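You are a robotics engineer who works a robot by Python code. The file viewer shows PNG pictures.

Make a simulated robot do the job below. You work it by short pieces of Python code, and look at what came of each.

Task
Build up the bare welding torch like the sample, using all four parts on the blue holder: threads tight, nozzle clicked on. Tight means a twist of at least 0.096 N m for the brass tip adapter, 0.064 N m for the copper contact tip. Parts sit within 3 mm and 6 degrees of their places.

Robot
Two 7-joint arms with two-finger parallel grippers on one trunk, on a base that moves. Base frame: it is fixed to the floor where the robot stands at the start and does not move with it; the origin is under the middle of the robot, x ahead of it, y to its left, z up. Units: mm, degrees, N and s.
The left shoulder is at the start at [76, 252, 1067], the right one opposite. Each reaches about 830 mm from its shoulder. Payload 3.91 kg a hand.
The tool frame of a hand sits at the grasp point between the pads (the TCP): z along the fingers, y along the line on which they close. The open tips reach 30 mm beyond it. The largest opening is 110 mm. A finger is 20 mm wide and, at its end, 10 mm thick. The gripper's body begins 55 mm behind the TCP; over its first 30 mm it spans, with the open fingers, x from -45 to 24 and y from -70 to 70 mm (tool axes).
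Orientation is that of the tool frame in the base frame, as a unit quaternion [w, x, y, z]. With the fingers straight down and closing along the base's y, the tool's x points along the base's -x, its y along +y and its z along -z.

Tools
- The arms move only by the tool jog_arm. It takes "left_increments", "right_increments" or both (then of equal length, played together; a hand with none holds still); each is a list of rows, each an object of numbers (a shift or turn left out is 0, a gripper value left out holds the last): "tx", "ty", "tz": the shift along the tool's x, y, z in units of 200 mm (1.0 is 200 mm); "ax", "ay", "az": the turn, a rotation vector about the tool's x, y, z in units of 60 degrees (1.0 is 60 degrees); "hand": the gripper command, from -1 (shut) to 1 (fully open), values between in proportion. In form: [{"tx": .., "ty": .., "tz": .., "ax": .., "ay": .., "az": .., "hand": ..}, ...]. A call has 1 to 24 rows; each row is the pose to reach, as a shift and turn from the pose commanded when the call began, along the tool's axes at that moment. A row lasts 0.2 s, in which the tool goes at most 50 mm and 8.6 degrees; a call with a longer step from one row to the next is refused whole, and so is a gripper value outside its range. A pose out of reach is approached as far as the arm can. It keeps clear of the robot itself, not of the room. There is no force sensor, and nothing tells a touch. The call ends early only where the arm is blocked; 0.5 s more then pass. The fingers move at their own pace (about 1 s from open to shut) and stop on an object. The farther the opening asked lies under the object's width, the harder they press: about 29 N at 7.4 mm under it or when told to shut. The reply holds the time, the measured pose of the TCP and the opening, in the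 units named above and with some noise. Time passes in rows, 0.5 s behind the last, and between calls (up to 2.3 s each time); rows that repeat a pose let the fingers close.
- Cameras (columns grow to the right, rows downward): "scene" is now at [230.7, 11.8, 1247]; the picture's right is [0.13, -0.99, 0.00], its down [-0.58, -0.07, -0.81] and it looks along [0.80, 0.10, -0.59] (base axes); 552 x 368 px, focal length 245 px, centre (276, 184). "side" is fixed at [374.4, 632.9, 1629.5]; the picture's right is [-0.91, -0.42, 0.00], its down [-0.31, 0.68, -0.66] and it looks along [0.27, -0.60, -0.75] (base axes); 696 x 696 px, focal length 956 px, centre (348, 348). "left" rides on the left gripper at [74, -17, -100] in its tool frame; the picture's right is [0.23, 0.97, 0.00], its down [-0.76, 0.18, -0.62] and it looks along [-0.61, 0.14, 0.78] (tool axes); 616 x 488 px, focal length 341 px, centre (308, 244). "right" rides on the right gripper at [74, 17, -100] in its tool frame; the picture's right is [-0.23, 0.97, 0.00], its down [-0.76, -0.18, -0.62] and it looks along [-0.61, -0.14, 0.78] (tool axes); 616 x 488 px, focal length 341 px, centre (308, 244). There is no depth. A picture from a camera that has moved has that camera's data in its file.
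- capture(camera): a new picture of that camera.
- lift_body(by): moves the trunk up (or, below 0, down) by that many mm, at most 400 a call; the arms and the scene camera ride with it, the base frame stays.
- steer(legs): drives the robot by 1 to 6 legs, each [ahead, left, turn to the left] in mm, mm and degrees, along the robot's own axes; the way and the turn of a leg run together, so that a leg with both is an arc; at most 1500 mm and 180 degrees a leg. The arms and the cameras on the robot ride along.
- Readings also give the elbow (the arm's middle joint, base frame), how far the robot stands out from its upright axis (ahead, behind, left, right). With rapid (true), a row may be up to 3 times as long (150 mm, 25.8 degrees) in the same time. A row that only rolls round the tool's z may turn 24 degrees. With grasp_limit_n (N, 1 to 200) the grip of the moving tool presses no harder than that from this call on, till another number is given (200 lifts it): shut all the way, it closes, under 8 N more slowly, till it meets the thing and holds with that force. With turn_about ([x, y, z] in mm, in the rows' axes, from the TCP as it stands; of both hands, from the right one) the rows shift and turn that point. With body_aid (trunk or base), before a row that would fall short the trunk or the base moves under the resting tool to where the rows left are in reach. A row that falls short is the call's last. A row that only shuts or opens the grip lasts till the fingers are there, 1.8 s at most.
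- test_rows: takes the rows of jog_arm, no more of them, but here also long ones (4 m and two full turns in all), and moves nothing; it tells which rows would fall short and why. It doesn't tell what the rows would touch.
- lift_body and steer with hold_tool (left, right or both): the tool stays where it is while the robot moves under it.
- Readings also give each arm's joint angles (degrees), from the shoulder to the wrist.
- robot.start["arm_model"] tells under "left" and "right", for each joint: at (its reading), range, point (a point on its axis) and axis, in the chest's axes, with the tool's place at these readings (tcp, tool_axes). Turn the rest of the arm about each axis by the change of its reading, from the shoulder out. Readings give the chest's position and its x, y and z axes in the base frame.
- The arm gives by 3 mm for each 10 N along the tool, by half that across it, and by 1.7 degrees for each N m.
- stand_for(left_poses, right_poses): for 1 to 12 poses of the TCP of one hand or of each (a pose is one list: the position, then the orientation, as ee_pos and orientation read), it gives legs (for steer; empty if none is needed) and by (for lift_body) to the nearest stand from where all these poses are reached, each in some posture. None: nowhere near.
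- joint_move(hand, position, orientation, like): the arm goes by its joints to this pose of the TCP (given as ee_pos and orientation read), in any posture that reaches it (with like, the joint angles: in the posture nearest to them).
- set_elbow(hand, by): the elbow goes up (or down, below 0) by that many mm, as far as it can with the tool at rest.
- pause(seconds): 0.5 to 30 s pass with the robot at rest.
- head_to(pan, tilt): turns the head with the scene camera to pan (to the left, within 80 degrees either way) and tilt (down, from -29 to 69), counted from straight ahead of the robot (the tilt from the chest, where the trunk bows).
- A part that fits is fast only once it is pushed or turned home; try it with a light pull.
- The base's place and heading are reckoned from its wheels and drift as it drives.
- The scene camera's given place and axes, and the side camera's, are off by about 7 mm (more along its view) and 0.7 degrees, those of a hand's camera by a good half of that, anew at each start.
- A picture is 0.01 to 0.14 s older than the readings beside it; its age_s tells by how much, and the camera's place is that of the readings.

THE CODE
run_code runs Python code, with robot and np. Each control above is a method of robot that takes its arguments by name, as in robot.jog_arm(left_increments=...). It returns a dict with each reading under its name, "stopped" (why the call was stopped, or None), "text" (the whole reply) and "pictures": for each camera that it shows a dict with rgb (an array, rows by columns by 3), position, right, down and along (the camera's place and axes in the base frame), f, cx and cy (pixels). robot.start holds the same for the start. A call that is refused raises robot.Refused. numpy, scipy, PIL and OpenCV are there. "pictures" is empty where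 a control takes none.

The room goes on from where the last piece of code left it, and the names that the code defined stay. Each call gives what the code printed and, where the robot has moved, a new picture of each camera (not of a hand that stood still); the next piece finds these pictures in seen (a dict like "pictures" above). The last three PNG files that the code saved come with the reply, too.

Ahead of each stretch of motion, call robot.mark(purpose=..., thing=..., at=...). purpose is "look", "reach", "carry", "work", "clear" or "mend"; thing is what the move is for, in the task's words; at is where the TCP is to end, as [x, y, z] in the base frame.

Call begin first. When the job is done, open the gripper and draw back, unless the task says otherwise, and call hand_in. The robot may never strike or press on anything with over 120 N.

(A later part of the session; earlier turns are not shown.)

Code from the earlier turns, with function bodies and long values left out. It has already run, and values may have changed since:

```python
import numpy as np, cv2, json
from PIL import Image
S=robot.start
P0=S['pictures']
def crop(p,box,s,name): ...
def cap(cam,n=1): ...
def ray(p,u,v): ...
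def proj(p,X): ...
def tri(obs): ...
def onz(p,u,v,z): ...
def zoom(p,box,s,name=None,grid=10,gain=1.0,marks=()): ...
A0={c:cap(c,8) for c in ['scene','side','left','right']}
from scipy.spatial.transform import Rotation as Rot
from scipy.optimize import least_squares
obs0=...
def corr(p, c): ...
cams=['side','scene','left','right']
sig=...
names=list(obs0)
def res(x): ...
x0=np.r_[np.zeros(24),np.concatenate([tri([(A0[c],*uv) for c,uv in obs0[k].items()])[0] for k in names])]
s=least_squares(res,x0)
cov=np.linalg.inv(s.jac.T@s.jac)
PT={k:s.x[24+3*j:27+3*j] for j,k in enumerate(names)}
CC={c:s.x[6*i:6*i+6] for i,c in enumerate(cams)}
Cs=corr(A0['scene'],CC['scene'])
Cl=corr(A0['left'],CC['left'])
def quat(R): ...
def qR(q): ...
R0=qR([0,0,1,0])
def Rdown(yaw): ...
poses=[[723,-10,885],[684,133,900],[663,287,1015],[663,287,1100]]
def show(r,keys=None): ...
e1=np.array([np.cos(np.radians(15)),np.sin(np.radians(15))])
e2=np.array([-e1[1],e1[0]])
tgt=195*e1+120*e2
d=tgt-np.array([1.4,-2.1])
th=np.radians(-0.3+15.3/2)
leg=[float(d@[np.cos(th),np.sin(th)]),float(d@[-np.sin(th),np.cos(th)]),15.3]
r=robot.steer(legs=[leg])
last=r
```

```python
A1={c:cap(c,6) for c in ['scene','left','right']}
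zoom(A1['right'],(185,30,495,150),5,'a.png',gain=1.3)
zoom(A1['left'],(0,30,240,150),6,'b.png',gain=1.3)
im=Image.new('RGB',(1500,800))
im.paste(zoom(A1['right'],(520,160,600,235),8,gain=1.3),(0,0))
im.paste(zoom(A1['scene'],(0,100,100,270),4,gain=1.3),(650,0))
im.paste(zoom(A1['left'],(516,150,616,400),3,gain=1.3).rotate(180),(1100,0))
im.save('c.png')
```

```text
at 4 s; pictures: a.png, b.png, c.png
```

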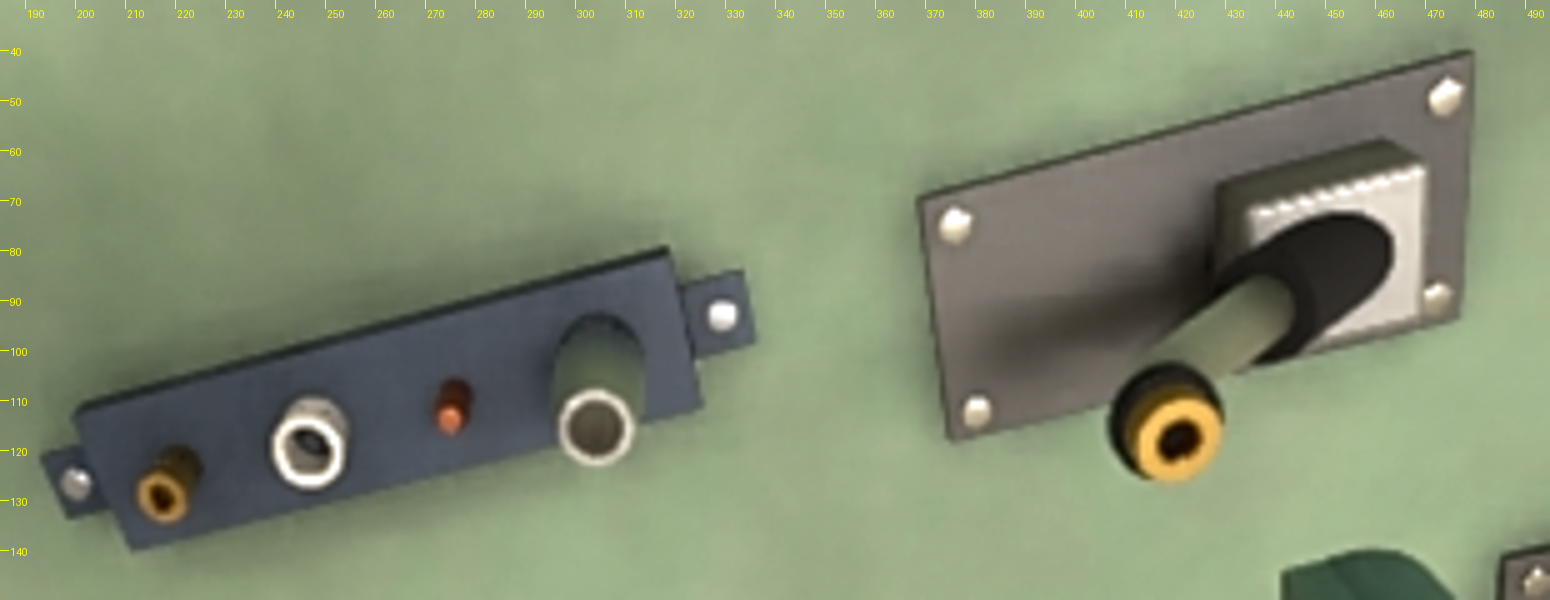

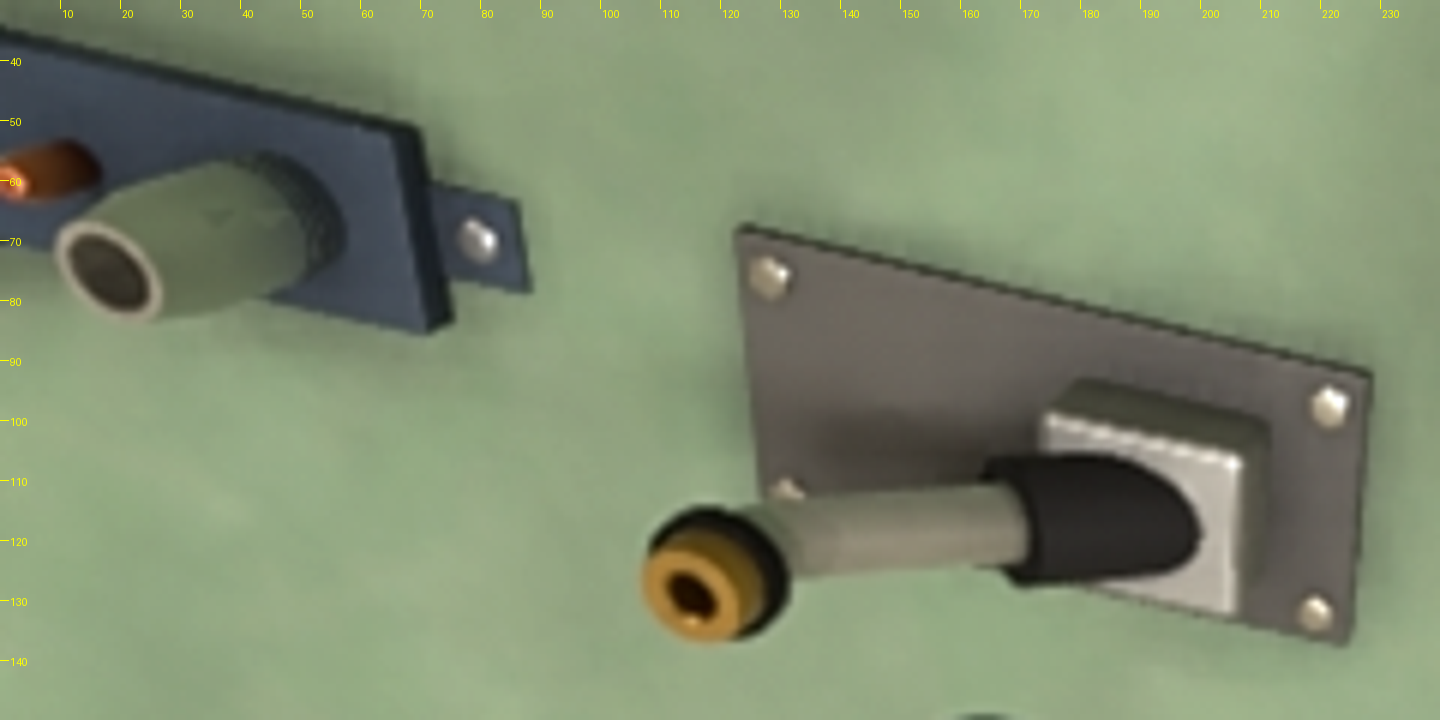

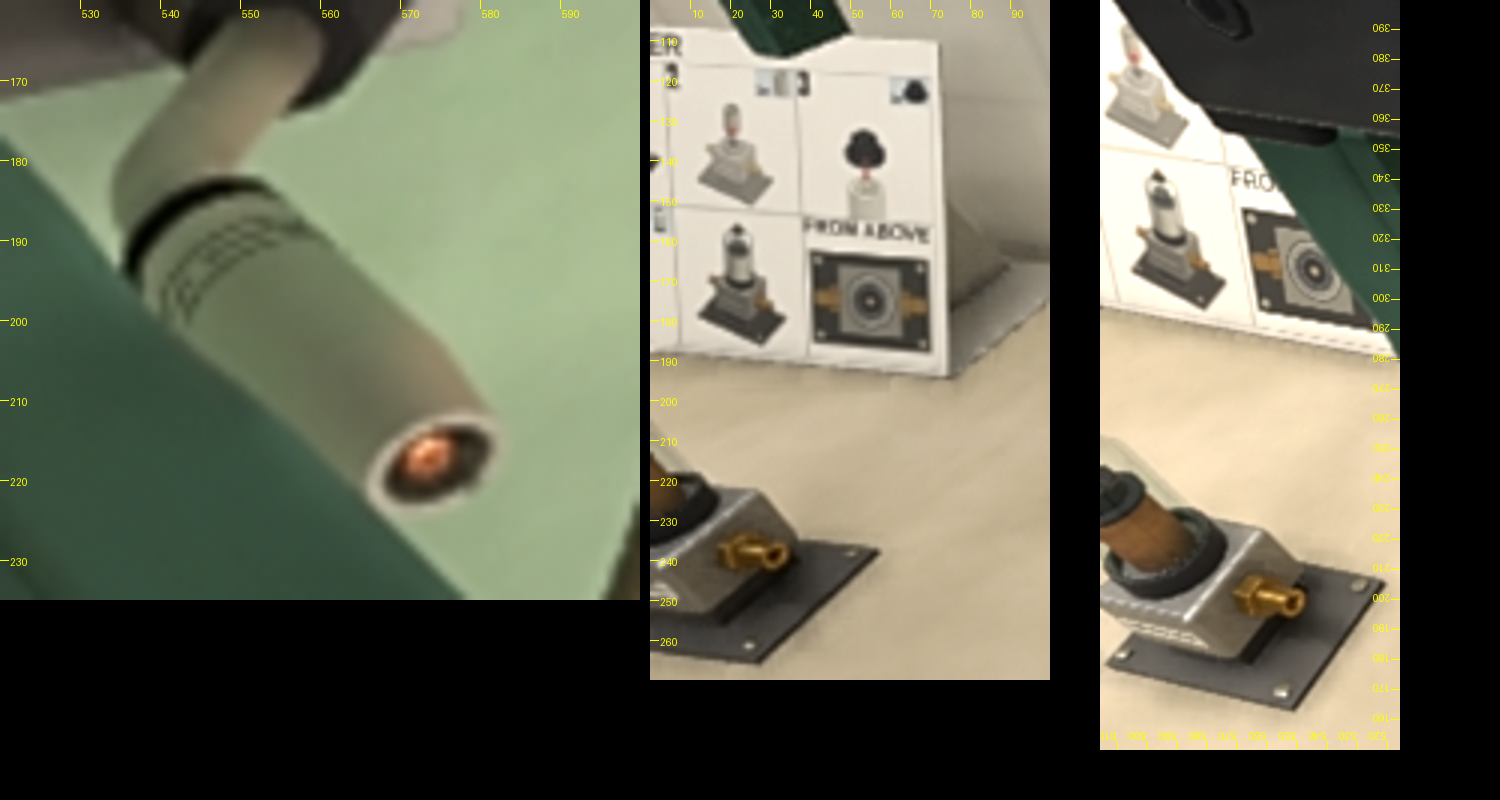

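```python
VIEWS={}  # name -> (cam, pic, stand, {pt:(u,v)})
for c in cams: VIEWS['0'+c]=(c,A0[c],0,{k:o[c] for k,o in obs0.items() if c in o})
VIEWS['1right']=('right',A1['right'],1,dict(ad=(217.5,129.2),df=(246.8,120.4),tp=(275.0,113.6),nz=(304.4,115.4),nk=(420.5,117.8),sL=(329.4,92.8),sR=(200.2,126.4),b1=(376,74.8),b2=(380.4,112.2),b3=(474,49),b4=(472.4,89.2)))
VIEWS['1left']=('left',A1['left'],1,dict(nz=(18.2,75.2),nk=(115.2,128.6),sL=(79.7,69.8),b1=(128.2,75.8),b3=(221.6,97.6),b4=(219.2,132)))
def BA(pxsig=0.3,verbose=True,extra=None):
    global PT,CC,VC,DR
    vn=list(VIEWS);pn=sorted({k for v in VIEWS.values() for k in v[3]})
    nv=len(vn)
    def unpack(x):
        return {c:x[6*i:6*i+6] for i,c in enumerate(cams)},x[24:27],{v:x[27+6*i:33+6*i] for i,v in enumerate(vn)},{k:x[27+6*nv+3*j:30+6*nv+3*j] for j,k in enumerate(pn)}
    def res(x):
        cc,dr,vc,pt=unpack(x);r=[]
        for c in cams:r+=list(cc[c]/sig[c])
        r+=list(dr/[8,8,1])
        for v in vn:
            c,p,st,o=VIEWS[v]; q=corr(p,cc[c]+vc[v]); r+=list(vc[v]/[.25,.25,.25,.06,.06,.06])
            for k,uv in o.items():
                X=pt[k]
                if st==0: X=Rot.from_euler('z',dr[2],degrees=True).apply(X-[156,164,0])+[156+dr[0],164+dr[1],0]
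                r+=list((proj(q,X)-uv[:2])/(uv[2] if len(uv)>2 else pxsig))
        r+=[(pt['b1'][2]-pt[b][2])/.1 for b in('b2','b3','b4')]+[(pt['sL'][2]-pt['sR'][2])/.1]
        if extra: r+=extra(pt,cc)
        return np.array(r)
    def init(k):
        if k in PT: return PT[k]
        return tri([(v[1],*v[3][k][:2]) for v in VIEWS.values() if k in v[3]])[0]
    x0=np.r_[np.concatenate([CC[c] for c in cams]),np.zeros(3+6*nv),np.concatenate([init(k) for k in pn])]
    s=least_squares(res,x0,method='lm');CC,DR,VC,PT=unpack(s.x)
    sd=unpack(np.sqrt(np.diag(np.linalg.inv(s.jac.T@s.jac))))
    if verbose:
        print('cost',round(s.cost,1),'dof',len(s.fun)-len(x0),'drift',DR.round(2))
        for c in cams:print(c,CC[c].round(2),sd[0][c].round(2))
        for k in pn:print(k,PT[k].round(2),sd[3][k].round(2))
    return s
s=BA()
for i in range(4):
    r=robot.capture(camera='right'); p=r['pictures']['right']; print(p['position'],p['along'],p['right'],p['age_s'])
print(r['text'])
```

```text
cost 27.1 dof 75 drift [2.54 1.65 0.38]
side [ 0.25 -0.37 -3.05 -0.12  0.15 -0.34] [2.92 2.57 3.44 0.15 0.19 0.2 ]
scene [ -0.45   5.63 -10.28  -0.33  -0.26  -0.24] [2.67 2.95 2.62 0.28 0.25 0.16]
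left [-2.92 -0.87  1.71  0.36  0.26 -0.04] [1.75 1.7  2.43 0.16 0.16 0.15]
right [ 3.19  1.8  -1.52 -0.37 -0.52  0.17] [1.91 1.79 2.5  0.18 0.16 0.15]
ad [721.83 -16.19 868.  ] [3.16 3.2  3.76]
b1 [643.21 240.66 834.56] [2.78 2.19 3.9 ]
b2 [700.96 256.25 834.57] [3.   2.22 3.9 ]
b3 [605.1  384.68 834.56] [2.68 1.94 3.9 ]
b4 [662.72 400.17 834.57] [2.83 1.98 3.9 ]
df [709.47  31.89 858.66] [3.07 2.97 3.78]
nk [663.61 281.7  972.06] [2.58 1.96 3.18]
nz [683.76 127.63 908.48] [2.82 2.48 3.5 ]
sL [672.5  168.45 829.53] [2.89 2.42 3.93]
sR [731.78 -56.56 829.53] [3.31 3.49 3.93]
tp [696.33  79.77 864.17] [2.98 2.75 3.77]
[ 512.4  130.4 1423.7] [ 0.6239  0.0131 -0.7815] [-1.990e-02  9.998e-01  9.000e-04] 0.113
[ 512.4  130.4 1423.7] [ 0.6239  0.0131 -0.7815] [-1.990e-02  9.998e-01  9.000e-04] 0.113
[ 512.4  130.4 1423.7] [ 0.6239  0.0131 -0.7815] [-1.990e-02  9.998e-01  9.000e-04] 0.113
[ 512.4  130.4 1423.7] [ 0.6239  0.0131 -0.7815] [-1.990e-02  9.998e-01  9.000e-04] 0.113
taken
at 4 s; pictures: none, as the robot has not moved
```

```python
AM=S['arm_model']
def fk(hand,q,rd=None,all=False):
    rd=rd or last; m=AM[hand]; R=np.eye(3);t=np.zeros(3);pts=[]
    for i in range(7):
        a=np.array(m['axis'][i]);a=a/np.linalg.norm(a);p=np.array(m['point'][i])
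        pts.append(R@p+t)
        Ri=Rot.from_rotvec(a*np.radians(q[i]-m['at'][i])).as_matrix()
        t=t+R@(p-Ri@p);R=R@Ri
    C=np.array(rd['chest axes']).T;c=np.array(rd['chest position'])
    P=C@(R@np.array(m['tcp'])+t)+c;RR=C@R@np.array(m['tool_axes']).T
    if all: return P,RR,np.array([C@p+c for p in pts])
    return P,RR
for h in('left','right'):
    P,R,pts=fk(h,last[h+'_joint angles'],all=True);print(P.round(1),np.round(quat(R),3),pts.round(),last[h+'_ee_pos'])
def ik(hand,P,R,q0,w=0.02):
    rg=np.array(AM[hand]['range'])
    def f(q):
        p,r=fk(hand,q);return np.r_[p-P,np.degrees(Rot.from_matrix(r@R.T).as_rotvec())*3,w*(q-q0)]
    s=least_squares(f,np.clip(q0,rg[:,0]+.01,rg[:,1]-.01),bounds=(rg[:,0],rg[:,1]));return s.x,np.linalg.norm(s.fun[:6])
def interp(P0,R0_,P1,R1,n):
    rv=Rot.from_matrix(R1@R0_.T).as_rotvec()
    return [(P0+(P1-P0)*s,Rot.from_rotvec(rv*s).as_matrix()@R0_) for s in np.linspace(0,1,n+1)[1:]]
def simik(hand,path,q):
    for P,R in path: q,e=ik(hand,P,R,np.array(q,float))
    return q,e
Pr=np.array(last['right_ee_pos']);Rr=qR(last['right_orientation'])
for yaw in (15,60,90):
    q,e=simik('right',interp(Pr,Rr,np.array([722,-16,885.]),Rdown(yaw),10),last['right_joint angles']);print(yaw,'ad',q.round(),round(e,1))
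    q,e=simik('right',interp(np.array([722,-16,885.]),Rdown(yaw),np.array([664,282,1015.]),Rdown(yaw),10),q);print(yaw,'nk',q.round(),round(e,1),fk('right',q,all=True)[2][3].round())
# left observer
camT={'left':np.array([74,-17,-100.]),'right':np.array([74,17,-100.])}
def obs_pose(az,dist,dz,up):
    c=PT['nk']+[dist*np.cos(np.radians(az)),dist*np.sin(np.radians(az)),dz]
    a=np.radians(az+180+8);u=np.radians(up)
    z=np.array([np.cos(a)*np.cos(u),np.sin(a)*np.cos(u),np.sin(u)]);x=np.array([0,0,1.])-z*z[2];x/=np.linalg.norm(x)
    R=np.array([x,np.cross(z,x),z]).T
    return c-R@camT['left'],R
Pl=np.array(last['left_ee_pos']);Rl=qR(last['left_orientation'])
for az in(130,150,165):
    P,R=obs_pose(az,200,70,8)
    q,e=simik('left',interp(Pl,Rl,P,R,16),last['left_joint angles']);print(az,P.round(),np.degrees(Rot.from_matrix(R@Rl.T).magnitude()).round(),q.round(),round(e,1),fk('left',q,all=True)[2][[3,5]].round())
```

```text
[ 461.4  473.8 1334.8] [-0.    -0.124  0.992 -0.001] [[ 153.  353. 1203.]
 [ 136.  421. 1203.]
 [ 172.  501. 1251.]
 [ 275.  671. 1377.]
 [ 344.  622. 1435.]
 [ 461.  474. 1525.]
 [ 461.  474. 1470.]] [460.8, 473.9, 1334.3]
[ 588.4  132.7 1323.4] [ 0.001 -0.125  0.992 -0.   ] [[ 2.430e+02  1.000e+00  1.203e+03]
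 [ 2.610e+02 -6.700e+01  1.204e+03]
 [ 3.440e+02 -9.600e+01  1.249e+03]
 [ 5.420e+02 -1.370e+02  1.369e+03]
 [ 5.740e+02 -5.600e+01  1.425e+03]
 [ 5.880e+02  1.330e+02  1.513e+03]
 [ 5.880e+02  1.330e+02  1.458e+03]] [588.4, 132.5, 1323.4]
15 ad [  99.   52.  -99.   94.  -97.   74. -138.] 0.0
15 nk [ 110.   11.  -92.   79.  -88.   89. -113.] 0.0 [ 591.  -18. 1210.]
60 ad [ 122.   46. -131.   98.  -90.   57. -172.] 17.5
60 nk [ 119.   10. -104.   79.  -78.   80. -159.] 0.0 [ 586.  -13. 1254.]
90 ad [ 130.   40. -147.  108. -108.   45. -172.] 58.9
90 nk [ 115.   13.  -99.   88.  -90.   82. -172.] 35.5 [ 591.  -28. 1236.]
130 [605. 349. 983.] 144.0 [  40.   39.  -48.  110.  -16.    8. -121.] 0.0 [[203. 637. 957.]
 [465. 475. 956.]]
150 [585. 325. 983.] 156.0 [  17.   15.  -29.  120. -162.   12.   -5.] 0.0 [[130. 496. 878.]
 [411. 396. 956.]]
165 [577. 303. 983.] 166.0 [   3.  -10.  -23.  121. -164.   13.  -31.] 0.0 [[ 90. 335. 884.]
 [390. 326. 956.]]
at 4 s; pictures: none, as the robot has not moved
```

```python
CMD={h:(np.array(last[h+'_ee_pos'],float),qR(last[h+'_orientation'])) for h in('left','right')}
def g2h(gap): return float(np.clip(gap/55-1,-1,1))
def mkrows(hand,path):
    P0_,R0_=CMD[hand];rows=[]
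    for e in path:
        t=R0_.T@(e[0]-P0_)/200;a=np.degrees(Rot.from_matrix(R0_.T@e[1]).as_rotvec())/60
        row=dict(tx=float(t[0]),ty=float(t[1]),tz=float(t[2]),ax=float(a[0]),ay=float(a[1]),az=float(a[2]))
        if len(e)>2 and e[2] is not None: row['hand']=g2h(e[2])
        rows.append(row)
    return rows
def prof(n,a=0.25):
    t=np.linspace(0,1,n*50+1);v=np.minimum(1,np.minimum(t,1-t)/a+.15);s=np.cumsum(v);s=(s-s[0])/(s[-1]-s[0]);return s[50::50]
def line(A,B,n,gap=None,a=0.25):
    rv=Rot.from_matrix(B[1]@A[1].T).as_rotvec()
    return [(A[0]+(np.array(B[0],float)-A[0])*s,Rot.from_rotvec(rv*s).as_matrix()@A[1],gap) for s in prof(n,a)]
LOG=[]
def brief(r,hands=('right',)):
    for h in hands:
        P=np.array(r[h+'_ee_pos']);R=qR(r[h+'_orientation'])
        print(h,'t',r['t'],'pos',P,'err',(P-CMD[h][0]).round(2),'rot err',np.degrees(Rot.from_matrix(R@CMD[h][1].T).as_rotvec()).round(2),'gap',r[h+'_finger_gap'],'q',r[h+'_joint angles'],'chest',r['chest position'],'stopped',r['stopped'])
def go(right=None,left=None,quiet=False,**kw):
    global last
    a={}
    if right is not None:a['right_increments']=mkrows('right',right)
    if left is not None:a['left_increments']=mkrows('left',left)
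    r=robot.jog_arm(**a,**kw);last=r
    if right is not None:CMD['right']=(np.array(right[-1][0],float),right[-1][1])
    if left is not None:CMD['left']=(np.array(left[-1][0],float),left[-1][1])
    LOG.append((dict(CMD),{k:v for k,v in r.items() if k!='pictures'}))
    if not quiet: brief(r,[h for h,p in(('right',right),('left',left)) if p is not None])
    if r['stopped']: print(r['text'])
    return r
PL,RL=obs_pose(143,188,47,13);print(PL,quat(RL))
pathL=line(CMD['left'],(PL,RL),24,a=.2)
pathR=line(CMD['right'],(np.array([716,-10,975.]),Rdown(32)),24,gap=None)
pathR=[(p,R,110-(110-38)*min(1,(i+1)/16)) for i,(p,R,_) in enumerate(pathR)]
print(robot.test_rows(left_increments=mkrows('left',pathL),right_increments=mkrows('right',pathR))['text'])
q=last['left_joint angles']
for i,(P,R,_) in enumerate(pathL):
    q,e=ik('left',P,R,np.array(q,float))
    if i%2: print(P.round(),R[:,2].round(2),q.round(),round(e,1),fk('left',q,all=True)[2][[3,5]].round().tolist())
```

```text
[605.00784359 324.66610906 969.45579717] [np.float64(0.19594943348574628), np.float64(0.6026860765615465), np.float64(-0.15586521724527624), np.float64(0.7576802403973246)]
every row is in reach
[ 466.  469. 1321.] [-0.   -0.08 -1.  ] [ 148.   45.  -86.  101.  -51.  111. -111.] 0.0 [[274.0, 677.0, 1367.0], [466.0, 484.0, 1511.0]]
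[ 477.  457. 1294.] [-0.   -0.24 -0.97] [ 144.   48.  -86.  103.  -49.  102. -105.] 0.0 [[272.0, 691.0, 1346.0], [478.0, 503.0, 1478.0]]
[ 491.  443. 1258.] [ 0.02 -0.43 -0.9 ] [139.  53. -87. 107. -47.  90. -99.] 0.0 [[265.0, 708.0, 1317.0], [487.0, 525.0, 1430.0]]
[ 505.  428. 1223.] [ 0.08 -0.6  -0.79] [133.  57. -89. 111. -46.  75. -94.] 0.0 [[254.0, 722.0, 1286.0], [490.0, 543.0, 1374.0]]
[ 519.  414. 1187.] [ 0.16 -0.74 -0.66] [126.  61. -90. 116. -46.  60. -91.] 0.0 [[243.0, 733.0, 1257.0], [488.0, 554.0, 1312.0]]
[ 533.  399. 1152.] [ 0.27 -0.82 -0.5 ] [118.  63. -92. 120. -45.  43. -89.] 0.0 [[234.0, 739.0, 1229.0], [482.0, 556.0, 1247.0]]
[ 547.  385. 1116.] [ 0.39 -0.86 -0.33] [108.  64. -93. 123. -42.  26. -91.] 0.0 [[233.0, 741.0, 1198.0], [473.0, 548.0, 1179.0]]
[ 561.  370. 1081.] [ 0.51 -0.84 -0.17] [ 90.  62. -86. 123. -37.  12. -99.] 0.0 [[235.0, 735.0, 1147.0], [463.0, 530.0, 1112.0]]
[ 575.  356. 1045.] [ 0.64 -0.77 -0.01] [  65.   55.  -68.  122.  -35.    3. -105.] 0.0 [[227.0, 711.0, 1064.0], [454.0, 502.0, 1048.0]]
[ 589.  341. 1010.] [ 0.75 -0.65  0.12] [  43.   43.  -51.  118.  -39.   -0. -108.] 0.0 [[203.0, 653.0, 973.0], [447.0, 465.0, 987.0]]
[600. 330. 982.] [ 0.82 -0.53  0.2 ] [  30.   29.  -40.  113.  -42.    1. -112.] 0.0 [[176.0, 581.0, 912.0], [444.0, 431.0, 945.0]]
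[605. 325. 969.] [ 0.85 -0.47  0.22] [  25.   22.  -35.  111.  -43.    3. -114.] 0.0 [[163.0, 539.0, 892.0], [443.0, 414.0, 927.0]]
at 4 s; pictures: scene, side
```

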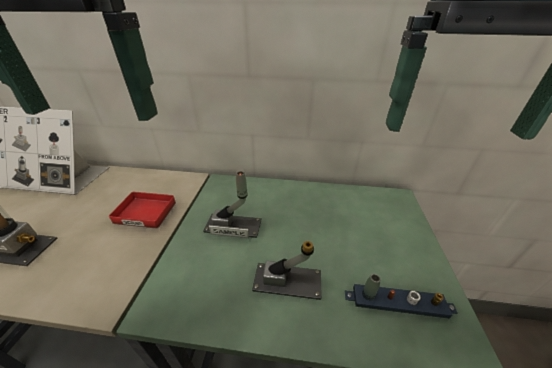

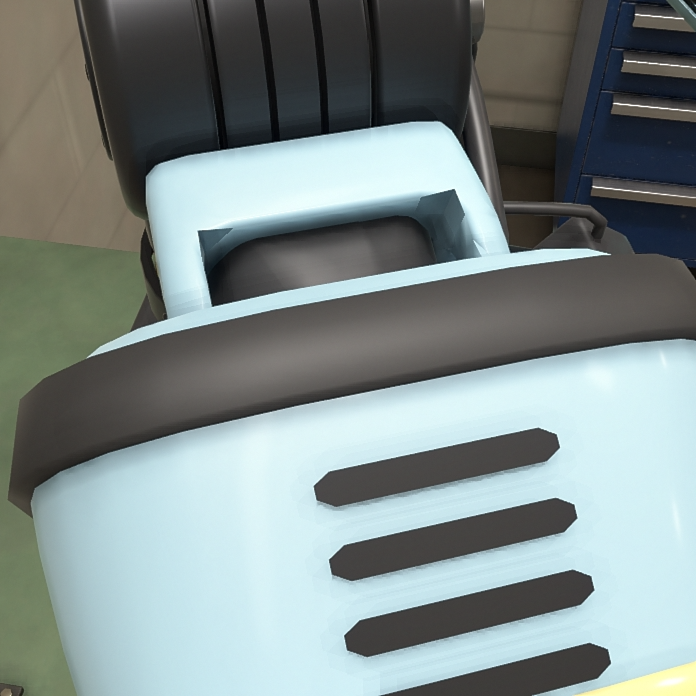

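```python
pathR=line(CMD['right'],(np.array([722,-16,965.]),Rdown(32)),24,gap=None)
pathR=[(p,R,110-(110-38)*min(1,(i+1)/16)) for i,(p,R,_) in enumerate(pathR)]
robot.mark(purpose='reach',thing='brass tip adapter',at=[722,-16,965])
r=go(right=pathR,left=pathL);print(r['text'])
```

```text
right t 9.7 pos [721.5 -17.3 965.8] err [-0.5 -1.3  0.8] rot err [-0.11 -0.03 -0.2 ] gap 38.0 q [113.1, 53.7, -104.0, 97.8, -89.1, 79.2, -153.8] chest [179.5, 171.8, 1210.2] stopped None
left t 9.7 pos [605.5 324.  970.3] err [ 0.49 -0.67  0.84] rot err [ 0.04 -0.02 -0.35] gap 109.9 q [24.9, 22.1, -35.5, 110.5, -41.3, 3.6, -116.2] chest [179.5, 171.8, 1210.2] stopped None
t: 9.7
left_ee_pos: [605.5, 324.0, 970.3]
left_orientation: [0.198, 0.602, -0.158, 0.757]
left_finger_gap: 109.9
left_joint angles: [24.9, 22.1, -35.5, 110.5, -41.3, 3.6, -116.2]
left_elbow: [165.1, 537.8, 893.3]
right_ee_pos: [721.5, -17.3, 965.8]
right_orientation: [0.0, -0.274, 0.962, -0.001]
right_finger_gap: 38.0
right_joint angles: [113.1, 53.7, -104.0, 97.8, -89.1, 79.2, -153.8]
right_elbow: [535.0, -256.3, 1213.7]
left joints allow a turn about the tool's z of: [90.0, -360.0]
right joints allow a turn about the tool's z of: [320.0, -10.0]
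trunk travel left (down, up): [-460.0, 54.0]
robot x, y, heading: [156.0, 164.6, 14.3]
stands out: [554.0, 280.0, 435.0, 576.0]
chest position: [179.5, 171.8, 1210.2]
chest axes: [[0.9166, 0.2339, -0.3242], [-0.2473, 0.9689, -0.0001], [0.3141, 0.0803, 0.946]]
head pan, tilt: [7.2, 35.9]
at 10 s; pictures: scene, right, left, side
```

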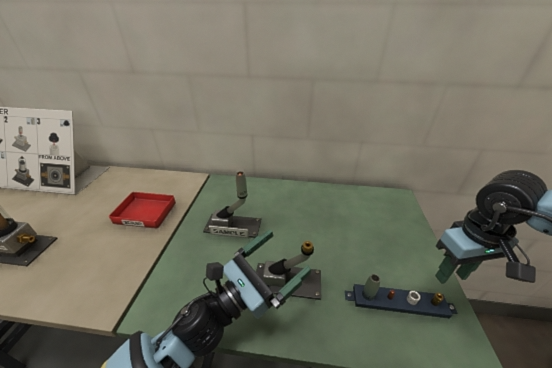

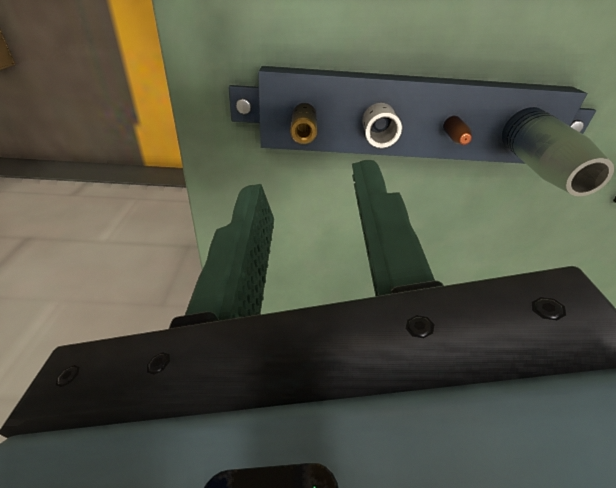

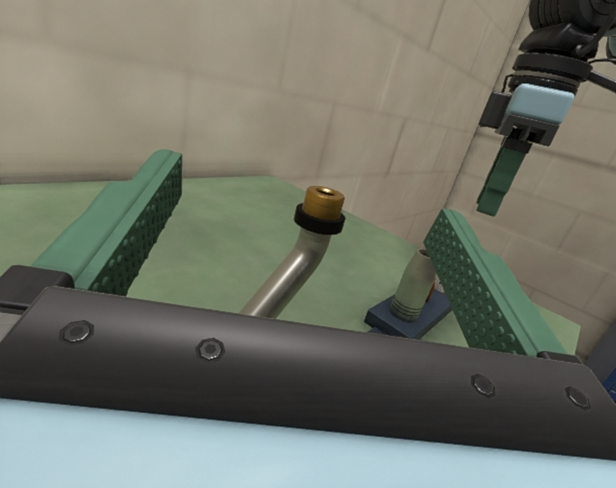

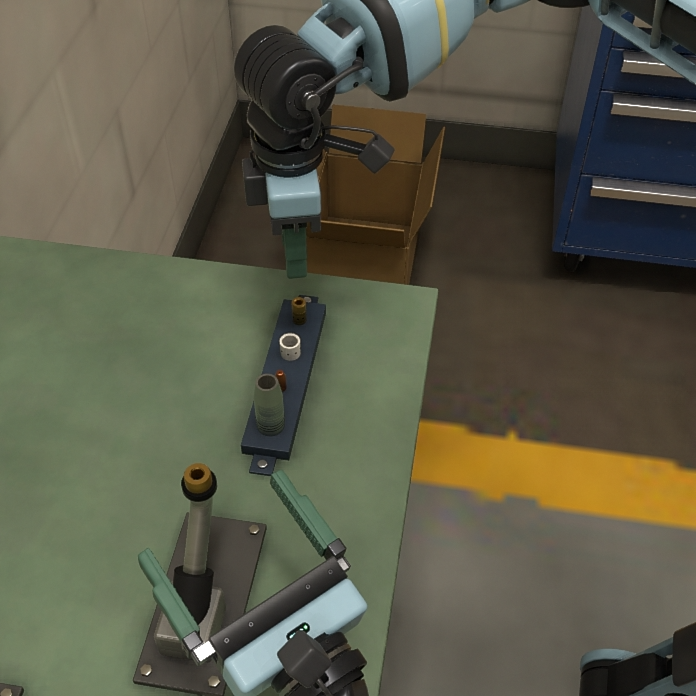

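```python
A2={c:cap(c,6) for c in ['right','left','side']}
zoom(A2['right'],(225,60,425,260),7,'a.png',gain=1.4)
zoom(A2['right'],(426,80,616,210),7,'b.png',gain=1.4)
zoom(A2['left'],(280,170,360,260),12,'c.png',gain=1.4)
```

```text
at 10 s; pictures: a.png, b.png, c.png
```

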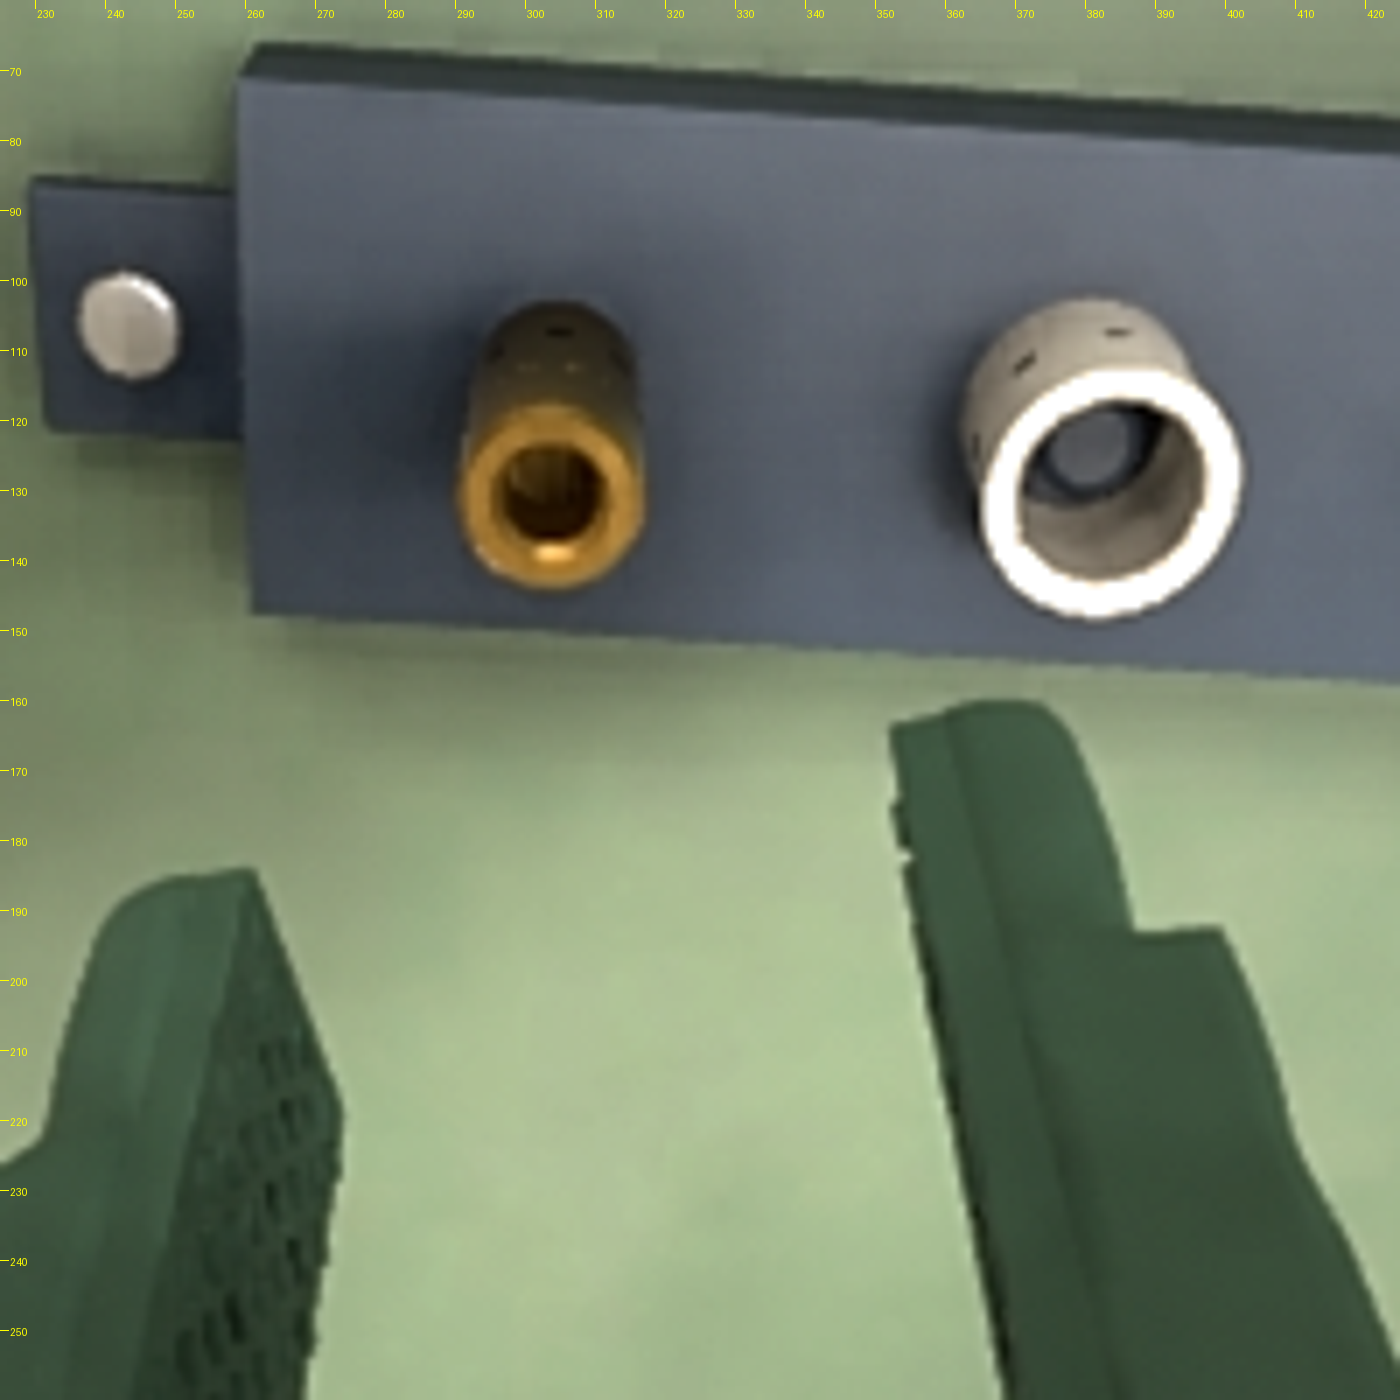

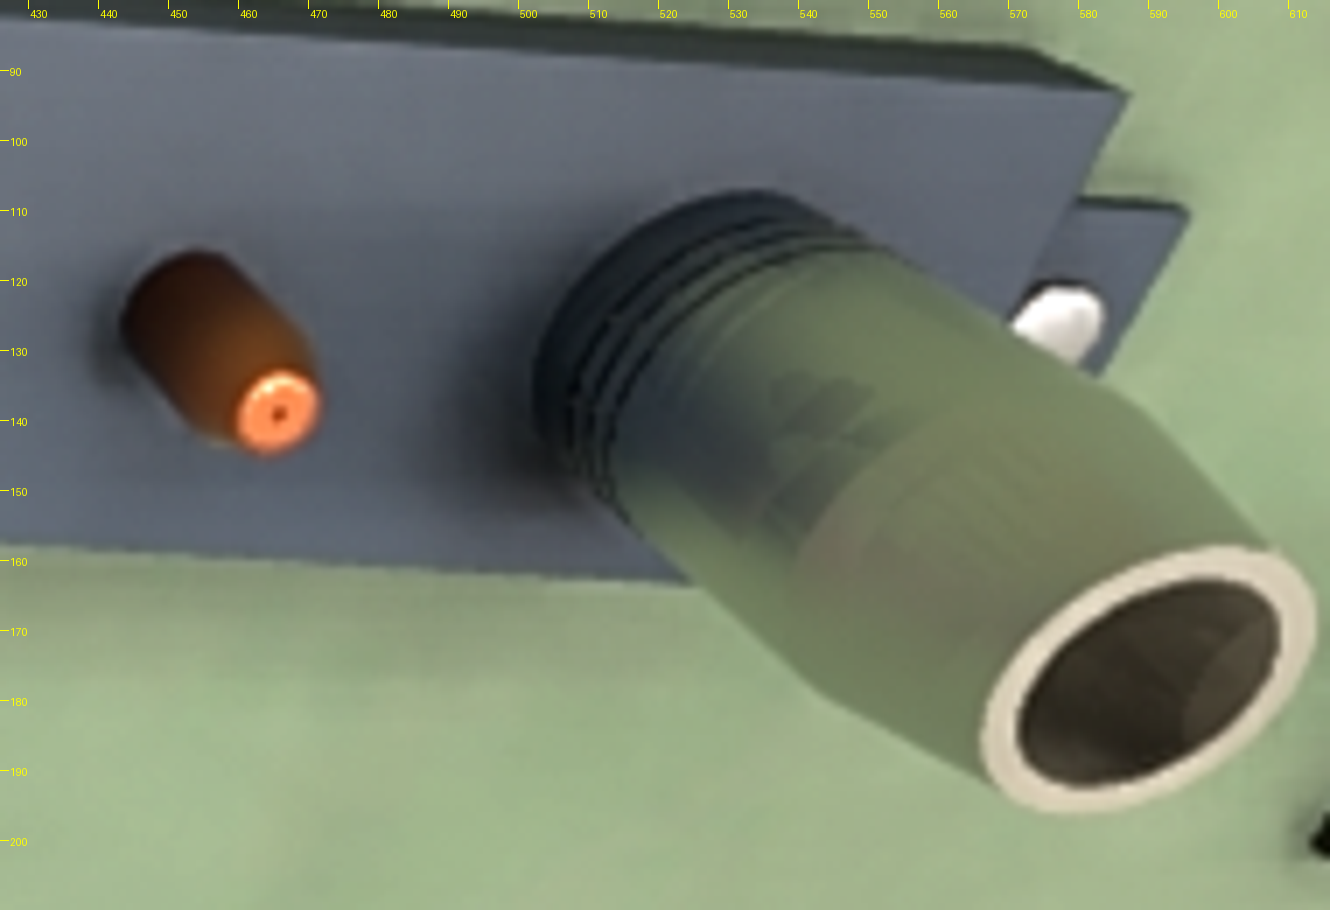

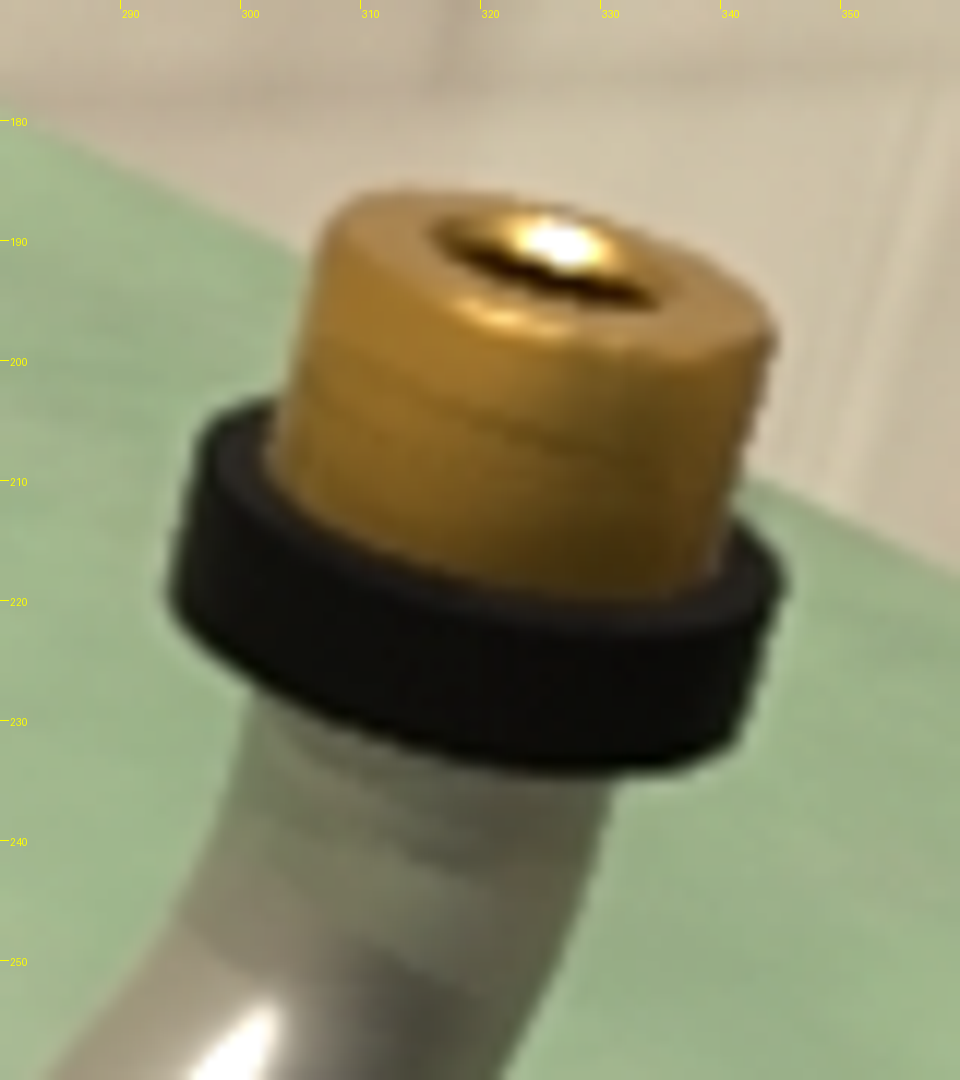

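```python
VIEWS['2right']=('right',A2['right'],1,dict(ad=(303.8,130.7),df=(383.7,130.2),tp=(465.8,138.9),nz=(590.0,177.2),sR=(243.4,106.6)))
VIEWS['2left']=('left',A2['left'],1,dict(nk=(325.8,192.2)))
s=BA()
def toolcam(hand,c=None):
    p=A2[hand];rd=last
    sg=1 if hand=='right' else -1
    al=np.array([-0.6065,-0.1414*sg,0.7825]);ri=np.array([-0.227*sg,0.974,0]);dn=np.cross(al,ri)
    q=dict(position=np.array([74,17.*sg,-100]),right=ri,down=dn,along=al,f=341.1,cx=308,cy=244)
    return q if c is None else corr(q,c)
for h in('right','left'):
  for p,rd in((A2[h],last),(P0[h],S)):
    R=qR(rd[h+'_orientation']);print(h,(R.T@(p['position']-rd[h+'_ee_pos'])).round(2),(R.T@p['right']).round(4),(R.T@p['along']).round(4))
zoom(A1['right'],(150,130,480,260),4,'a.png',gain=1.6)
zoom(A1['right'],(430,130,490,200),12,'b.png',gain=1.6)
zoom(A1['right'],(150,185,215,250),12,'c.png',gain=1.6)
```

```text
cost 34.8 dof 87 drift [2.52 3.35 0.33]
side [ 1.41  1.46 -2.53 -0.08  0.11 -0.3 ] [2.38 1.85 2.62 0.13 0.15 0.18]
scene [-0.02  6.98 -9.89 -0.48 -0.13 -0.31] [2.53 2.77 2.29 0.26 0.23 0.15]
left [-3.84 -3.2   3.02  0.4   0.22 -0.07] [1.21 0.99 1.99 0.14 0.14 0.13]
right [ 1.71  0.4   0.17 -0.35 -0.64  0.13] [1.31 1.16 2.05 0.1  0.12 0.13]
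ad [722.45 -19.74 863.97] [1.73 1.13 1.46]
b1 [643.68 237.96 829.92] [1.59 0.78 1.35]
b2 [701.64 253.65 829.93] [1.63 0.81 1.35]
b3 [605.32 382.53 829.91] [1.63 0.73 1.35]
b4 [663.17 398.1  829.93] [1.65 0.74 1.35]
df [709.88  28.52 854.61] [1.68 1.02 1.4 ]
nk [663.92 279.33 968.26] [1.56 0.66 1.21]
nz [684.08 124.79 904.75] [1.61 0.84 1.31]
sL [673.04 165.51 825.11] [1.62 0.87 1.41]
sR [733.27 -60.44 825.11] [1.78 1.24 1.42]
tp [696.94  76.82 860.46] [1.64 0.93 1.35]
right [ 73.72  17.82 -99.89] [-0.2267  0.9739  0.001 ] [-0.6069 -0.1421  0.7819]
right [ 74.   17.4 -99.2] [-2.268e-01  9.740e-01  3.000e-04] [-0.6065 -0.1414  0.7825]
left [  72.1   -17.71 -101.64] [ 2.265e-01  9.740e-01 -1.000e-04] [-0.6076  0.1414  0.7816]
left [  73.3   -15.8  -100.77] [2.273e-01 9.738e-01 2.000e-04] [-0.6082  0.1418  0.7811]
at 10 s; pictures: a.png, b.png, c.png
```

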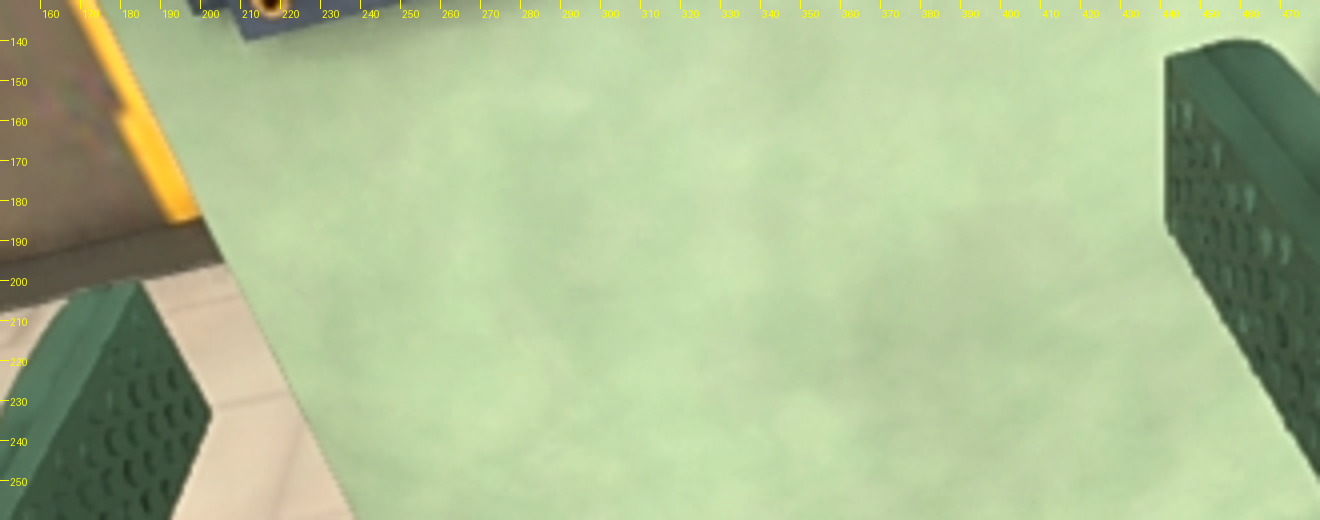

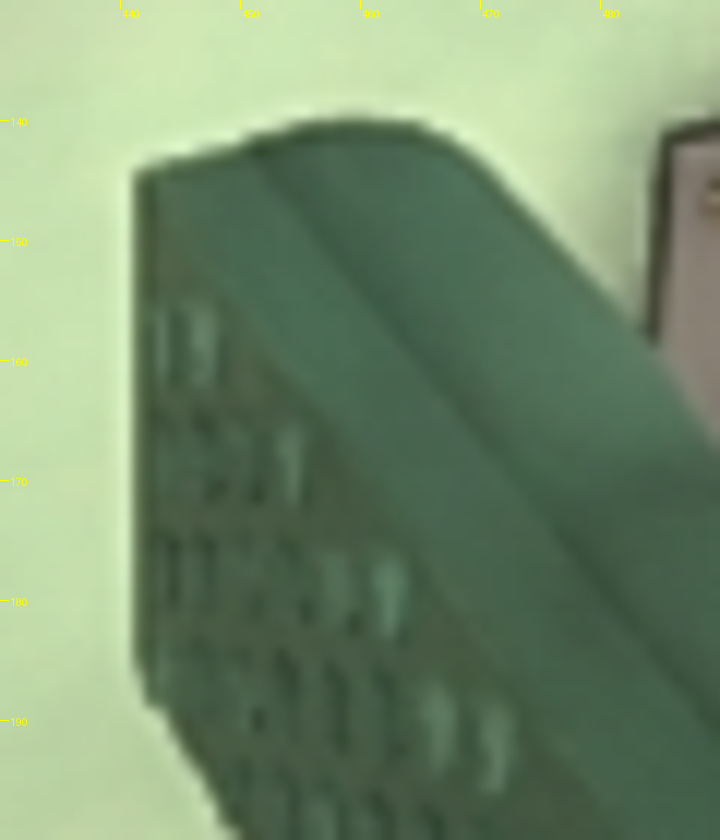

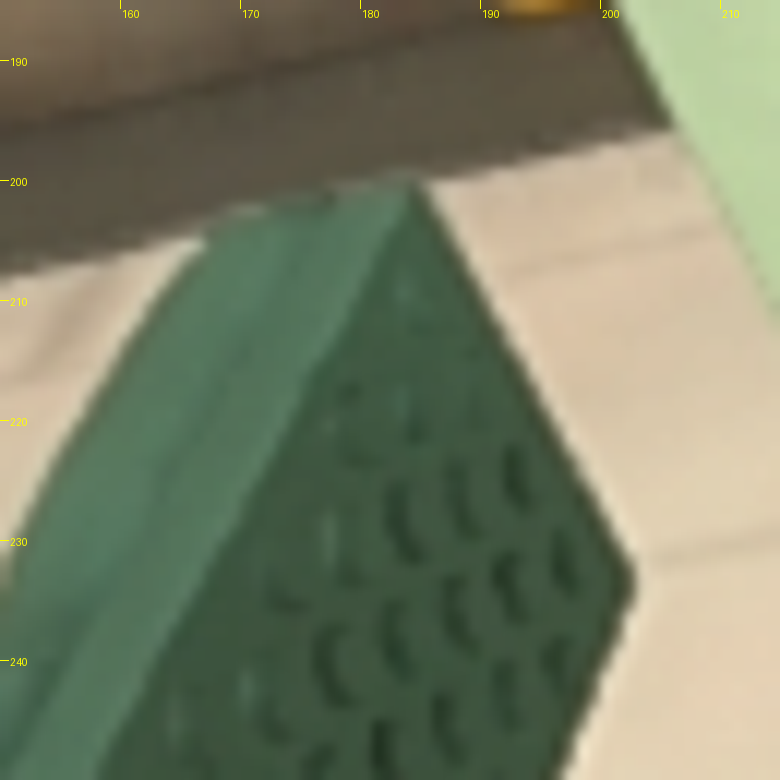

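```python
def tcp_from(p,hand):
    t=toolcam(hand);Rt=np.array([t['right'],t['down'],t['along']]).T;Rw=np.array([p['right'],p['down'],p['along']]).T
    U,_,Vt=np.linalg.svd(Rw@np.linalg.inv(Rt));R=U@Vt
    return np.array(p['position'])-R@t['position'],R
for h in('right','left'):
    for p in (last['pictures'][h],seen[h] if h in seen else A2[h],A2[h]):
        P,R=tcp_from(p,h);print(h,P.round(2),(P-CMD[h][0]).round(2),np.degrees(Rot.from_matrix(R@CMD[h][1].T).as_rotvec()).round(2))
    print(last[h+'_ee_pos'],fk(h,last[h+'_joint angles'])[0].round(1))
FC=[((10,55,30),(441.2,144.3)),((-10,55,30),(441.2,187.5)),((10,-55,30),(184.8,199.6)),((-10,-55,30),(203.2,233.2)),((10,-19,30),(261.3,183.9)),((-10,-19,30),(273.9,218.3)),((10,19,30),(351.9,163.2))]
for c in (np.zeros(6),CC['right']):
    tc=toolcam('right',c)
    for X,uv in FC: print(X,uv,(proj(tc,X)-uv).round(1),onz(tc,*uv,30).round(2))
```

```text
Traceback (most recent call last):
  File "code15", line 7, in <module>
    for p in (last['pictures'][h],seen[h] if h in seen else A2[h],A2[h]):
              ~~~~~~~~~~~~~~~~^^^
KeyError: 'right'
at 10 s; pictures: none, as the robot has not moved
```

```python
print(last['pictures'].keys())
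for h in('right','left'):
    for p in (A2[h],):
        P,R=tcp_from(p,h);print(h,P.round(2),(P-CMD[h][0]).round(2),np.degrees(Rot.from_matrix(R@CMD[h][1].T).as_rotvec()).round(2))
    print(last[h+'_ee_pos'],fk(h,last[h+'_joint angles'])[0].round(1))
FC=[((10,55,30),(441.2,144.3)),((-10,55,30),(441.2,187.5)),((10,-55,30),(184.8,199.6)),((-10,-55,30),(203.2,233.2)),((10,-19,30),(261.3,183.9)),((-10,-19,30),(273.9,218.3)),((10,19,30),(351.9,163.2))]
for c in (np.zeros(6),CC['right']):
    tc=toolcam('right',c)
    for X,uv in FC: print(X,uv,(proj(tc,X)-uv).round(1),onz(tc,*uv,30).round(2))
```

```text
dict_keys([])
right [721.4  -16.5  965.75] [-0.6  -0.5   0.75] [-0.15 -0.09 -0.19]
[721.5, -17.3, 965.8] [721.3 -16.7 965.2]
left [604.76 325.23 967.92] [-0.25  0.56 -1.54] [ 0.11  0.03 -0.37]
[605.5, 324.0, 970.3] [605.4 324.6 969.7]
(10, 55, 30) (441.2, 144.3) [-3.1  1.4] [10.33 56.2  30.  ]
(-10, 55, 30) (441.2, 187.5) [-3.3  1.6] [-9.51 56.39 30.  ]
(10, -55, 30) (184.8, 199.6) [-2.6  0.5] [  9.97 -53.76  30.  ]
(-10, -55, 30) (203.2, 233.2) [-2.1  2.1] [ -9.07 -53.49  30.  ]
(10, -19, 30) (261.3, 183.9) [-1.4 -0.3] [  9.72 -18.47  30.  ]
(-10, -19, 30) (273.9, 218.3) [-0.5  2.9] [ -8.5  -18.32  30.  ]
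(10, 19, 30) (351.9, 163.2) [-3.8  1.7] [10.37 20.64 30.  ]
(10, 55, 30) (441.2, 144.3) [-3.  -2.7] [ 8.61 56.13 30.  ]
(-10, 55, 30) (441.2, 187.5) [-2.8 -2. ] [-11.29  56.17  30.  ]
(10, -55, 30) (184.8, 199.6) [-2.5 -2.1] [  8.75 -54.41  30.  ]
(-10, -55, 30) (203.2, 233.2) [-1.7 -0.6] [-10.49 -54.35  30.  ]
(10, -19, 30) (261.3, 183.9) [-1.8 -3.2] [  8.34 -18.76  30.  ]
(-10, -19, 30) (273.9, 218.3) [-0.4  0. ] [-10.04 -18.8   30.  ]
(10, 19, 30) (351.9, 163.2) [-4.2 -1.8] [ 8.82 20.56 30.  ]
at 10 s; pictures: none, as the robot has not moved
```

```python
FCl=[((10,-55,30),(166.5,149.8)),((-10,-55,30),(182,197))]
def extra(pt,cc):
    tc=toolcam('right',cc['right']);r=[]
    for X,uv in FC:
        X=np.array(X,float);X[1]+=np.sign(X[1])*0.3
        r+=list((proj(tc,X)-uv)/0.7)
    return r
s=BA(extra=extra)
tc=toolcam('right',CC['right'])
for X,uv in FC: print(X,uv,(proj(tc,X)-uv).round(1),onz(tc,*uv,30).round(2))
def cam(name):
    c,p,st,o=VIEWS[name];return corr(p,CC[c]+VC[name])
q=cam('2right')
print('holder top',tri([(q,259,71),(cam('1right'),200.2,112.4)]),tri([(q,260.8,147.4),(cam('1right'),211.4,140)]))
def circ(c,r,n=24): return [np.array(c)+[r*np.cos(a),r*np.sin(a),0] for a in np.linspace(0,2*np.pi,n,endpoint=False)]
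for k,pts in dict(ad=[(290.5,131),(317,131)],adh=[(295.3,131),(312.3,131)],df=[(365,131),(402.5,128)],dfi=[(370.3,131),(397,128)],tp=[(459.5,140),(471.8,138)]).items():
    print(k,[np.linalg.norm(onz(q,*uv,PT[k[:2]][2])-PT[k[:2]]).round(2) for uv in pts])
```

```text
cost 45.2 dof 101 drift [2.77 4.01 0.33]
side [ 1.53  1.66 -3.61 -0.08  0.12 -0.31] [2.26 1.81 1.89 0.12 0.15 0.16]
scene [ -0.06   7.04 -10.71  -0.5   -0.1   -0.33] [2.46 2.76 1.42 0.26 0.23 0.13]
left [-3.3  -2.6   2.62  0.48  0.18 -0.07] [0.76 0.87 1.12 0.13 0.12 0.09]
right [ 0.63 -0.45 -0.48 -0.42 -0.62  0.11] [0.27 0.28 0.37 0.09 0.09 0.08]
ad [722.33 -20.85 863.44] [0.54 0.39 0.88]
b1 [643.34 237.3  829.36] [0.65 0.49 0.81]
b2 [701.39 253.05 829.36] [0.77 0.55 0.81]
b3 [604.93 382.09 829.35] [0.81 0.58 0.81]
b4 [662.86 397.69 829.36] [0.86 0.61 0.81]
df [709.7   27.53 854.11] [0.5  0.4  0.77]
nk [663.61 278.82 968.02] [0.61 0.4  0.61]
nz [683.73 124.01 904.47] [0.46 0.45 0.55]
sL [672.76 164.71 824.54] [0.62 0.47 0.85]
sR [733.21 -61.63 824.54] [0.59 0.48 0.86]
tp [696.69  75.95 860.03] [0.49 0.43 0.68]
(10, 55, 30) (441.2, 144.3) [-0.9 -0.4] [ 9.73 55.34 30.  ]
(-10, 55, 30) (441.2, 187.5) [-1.  -0.2] [-10.2  55.4  30. ]
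(10, -55, 30) (184.8, 199.6) [ 0.3 -0.5] [  9.8  -55.25  30.  ]
(-10, -55, 30) (203.2, 233.2) [0.8 0.8] [ -9.47 -55.2   30.  ]
(10, -19, 30) (261.3, 183.9) [ 0.9 -1.5] [  9.41 -19.58  30.  ]
(-10, -19, 30) (273.9, 218.3) [1.9 1.5] [ -8.99 -19.62  30.  ]
(10, 19, 30) (351.9, 163.2) [-1.9  0.2] [ 9.91 19.75 30.  ]
holder top (array([708.06667752, -56.56050719, 824.75990425]), [array([-0. , -0.3]), array([0. , 0.1])]) (array([754.4112722 , -43.3921744 , 832.10320879]), [array([ 0.3, -0.7]), array([-0. ,  0.3])])
ad [np.float64(8.03), np.float64(7.93)]
adh [np.float64(5.13), np.float64(5.1)]
df [np.float64(11.67), np.float64(11.62)]
dfi [np.float64(8.35), np.float64(8.24)]
tp [np.float64(3.72), np.float64(3.61)]
at 10 s; pictures: none, as the robot has not moved
```

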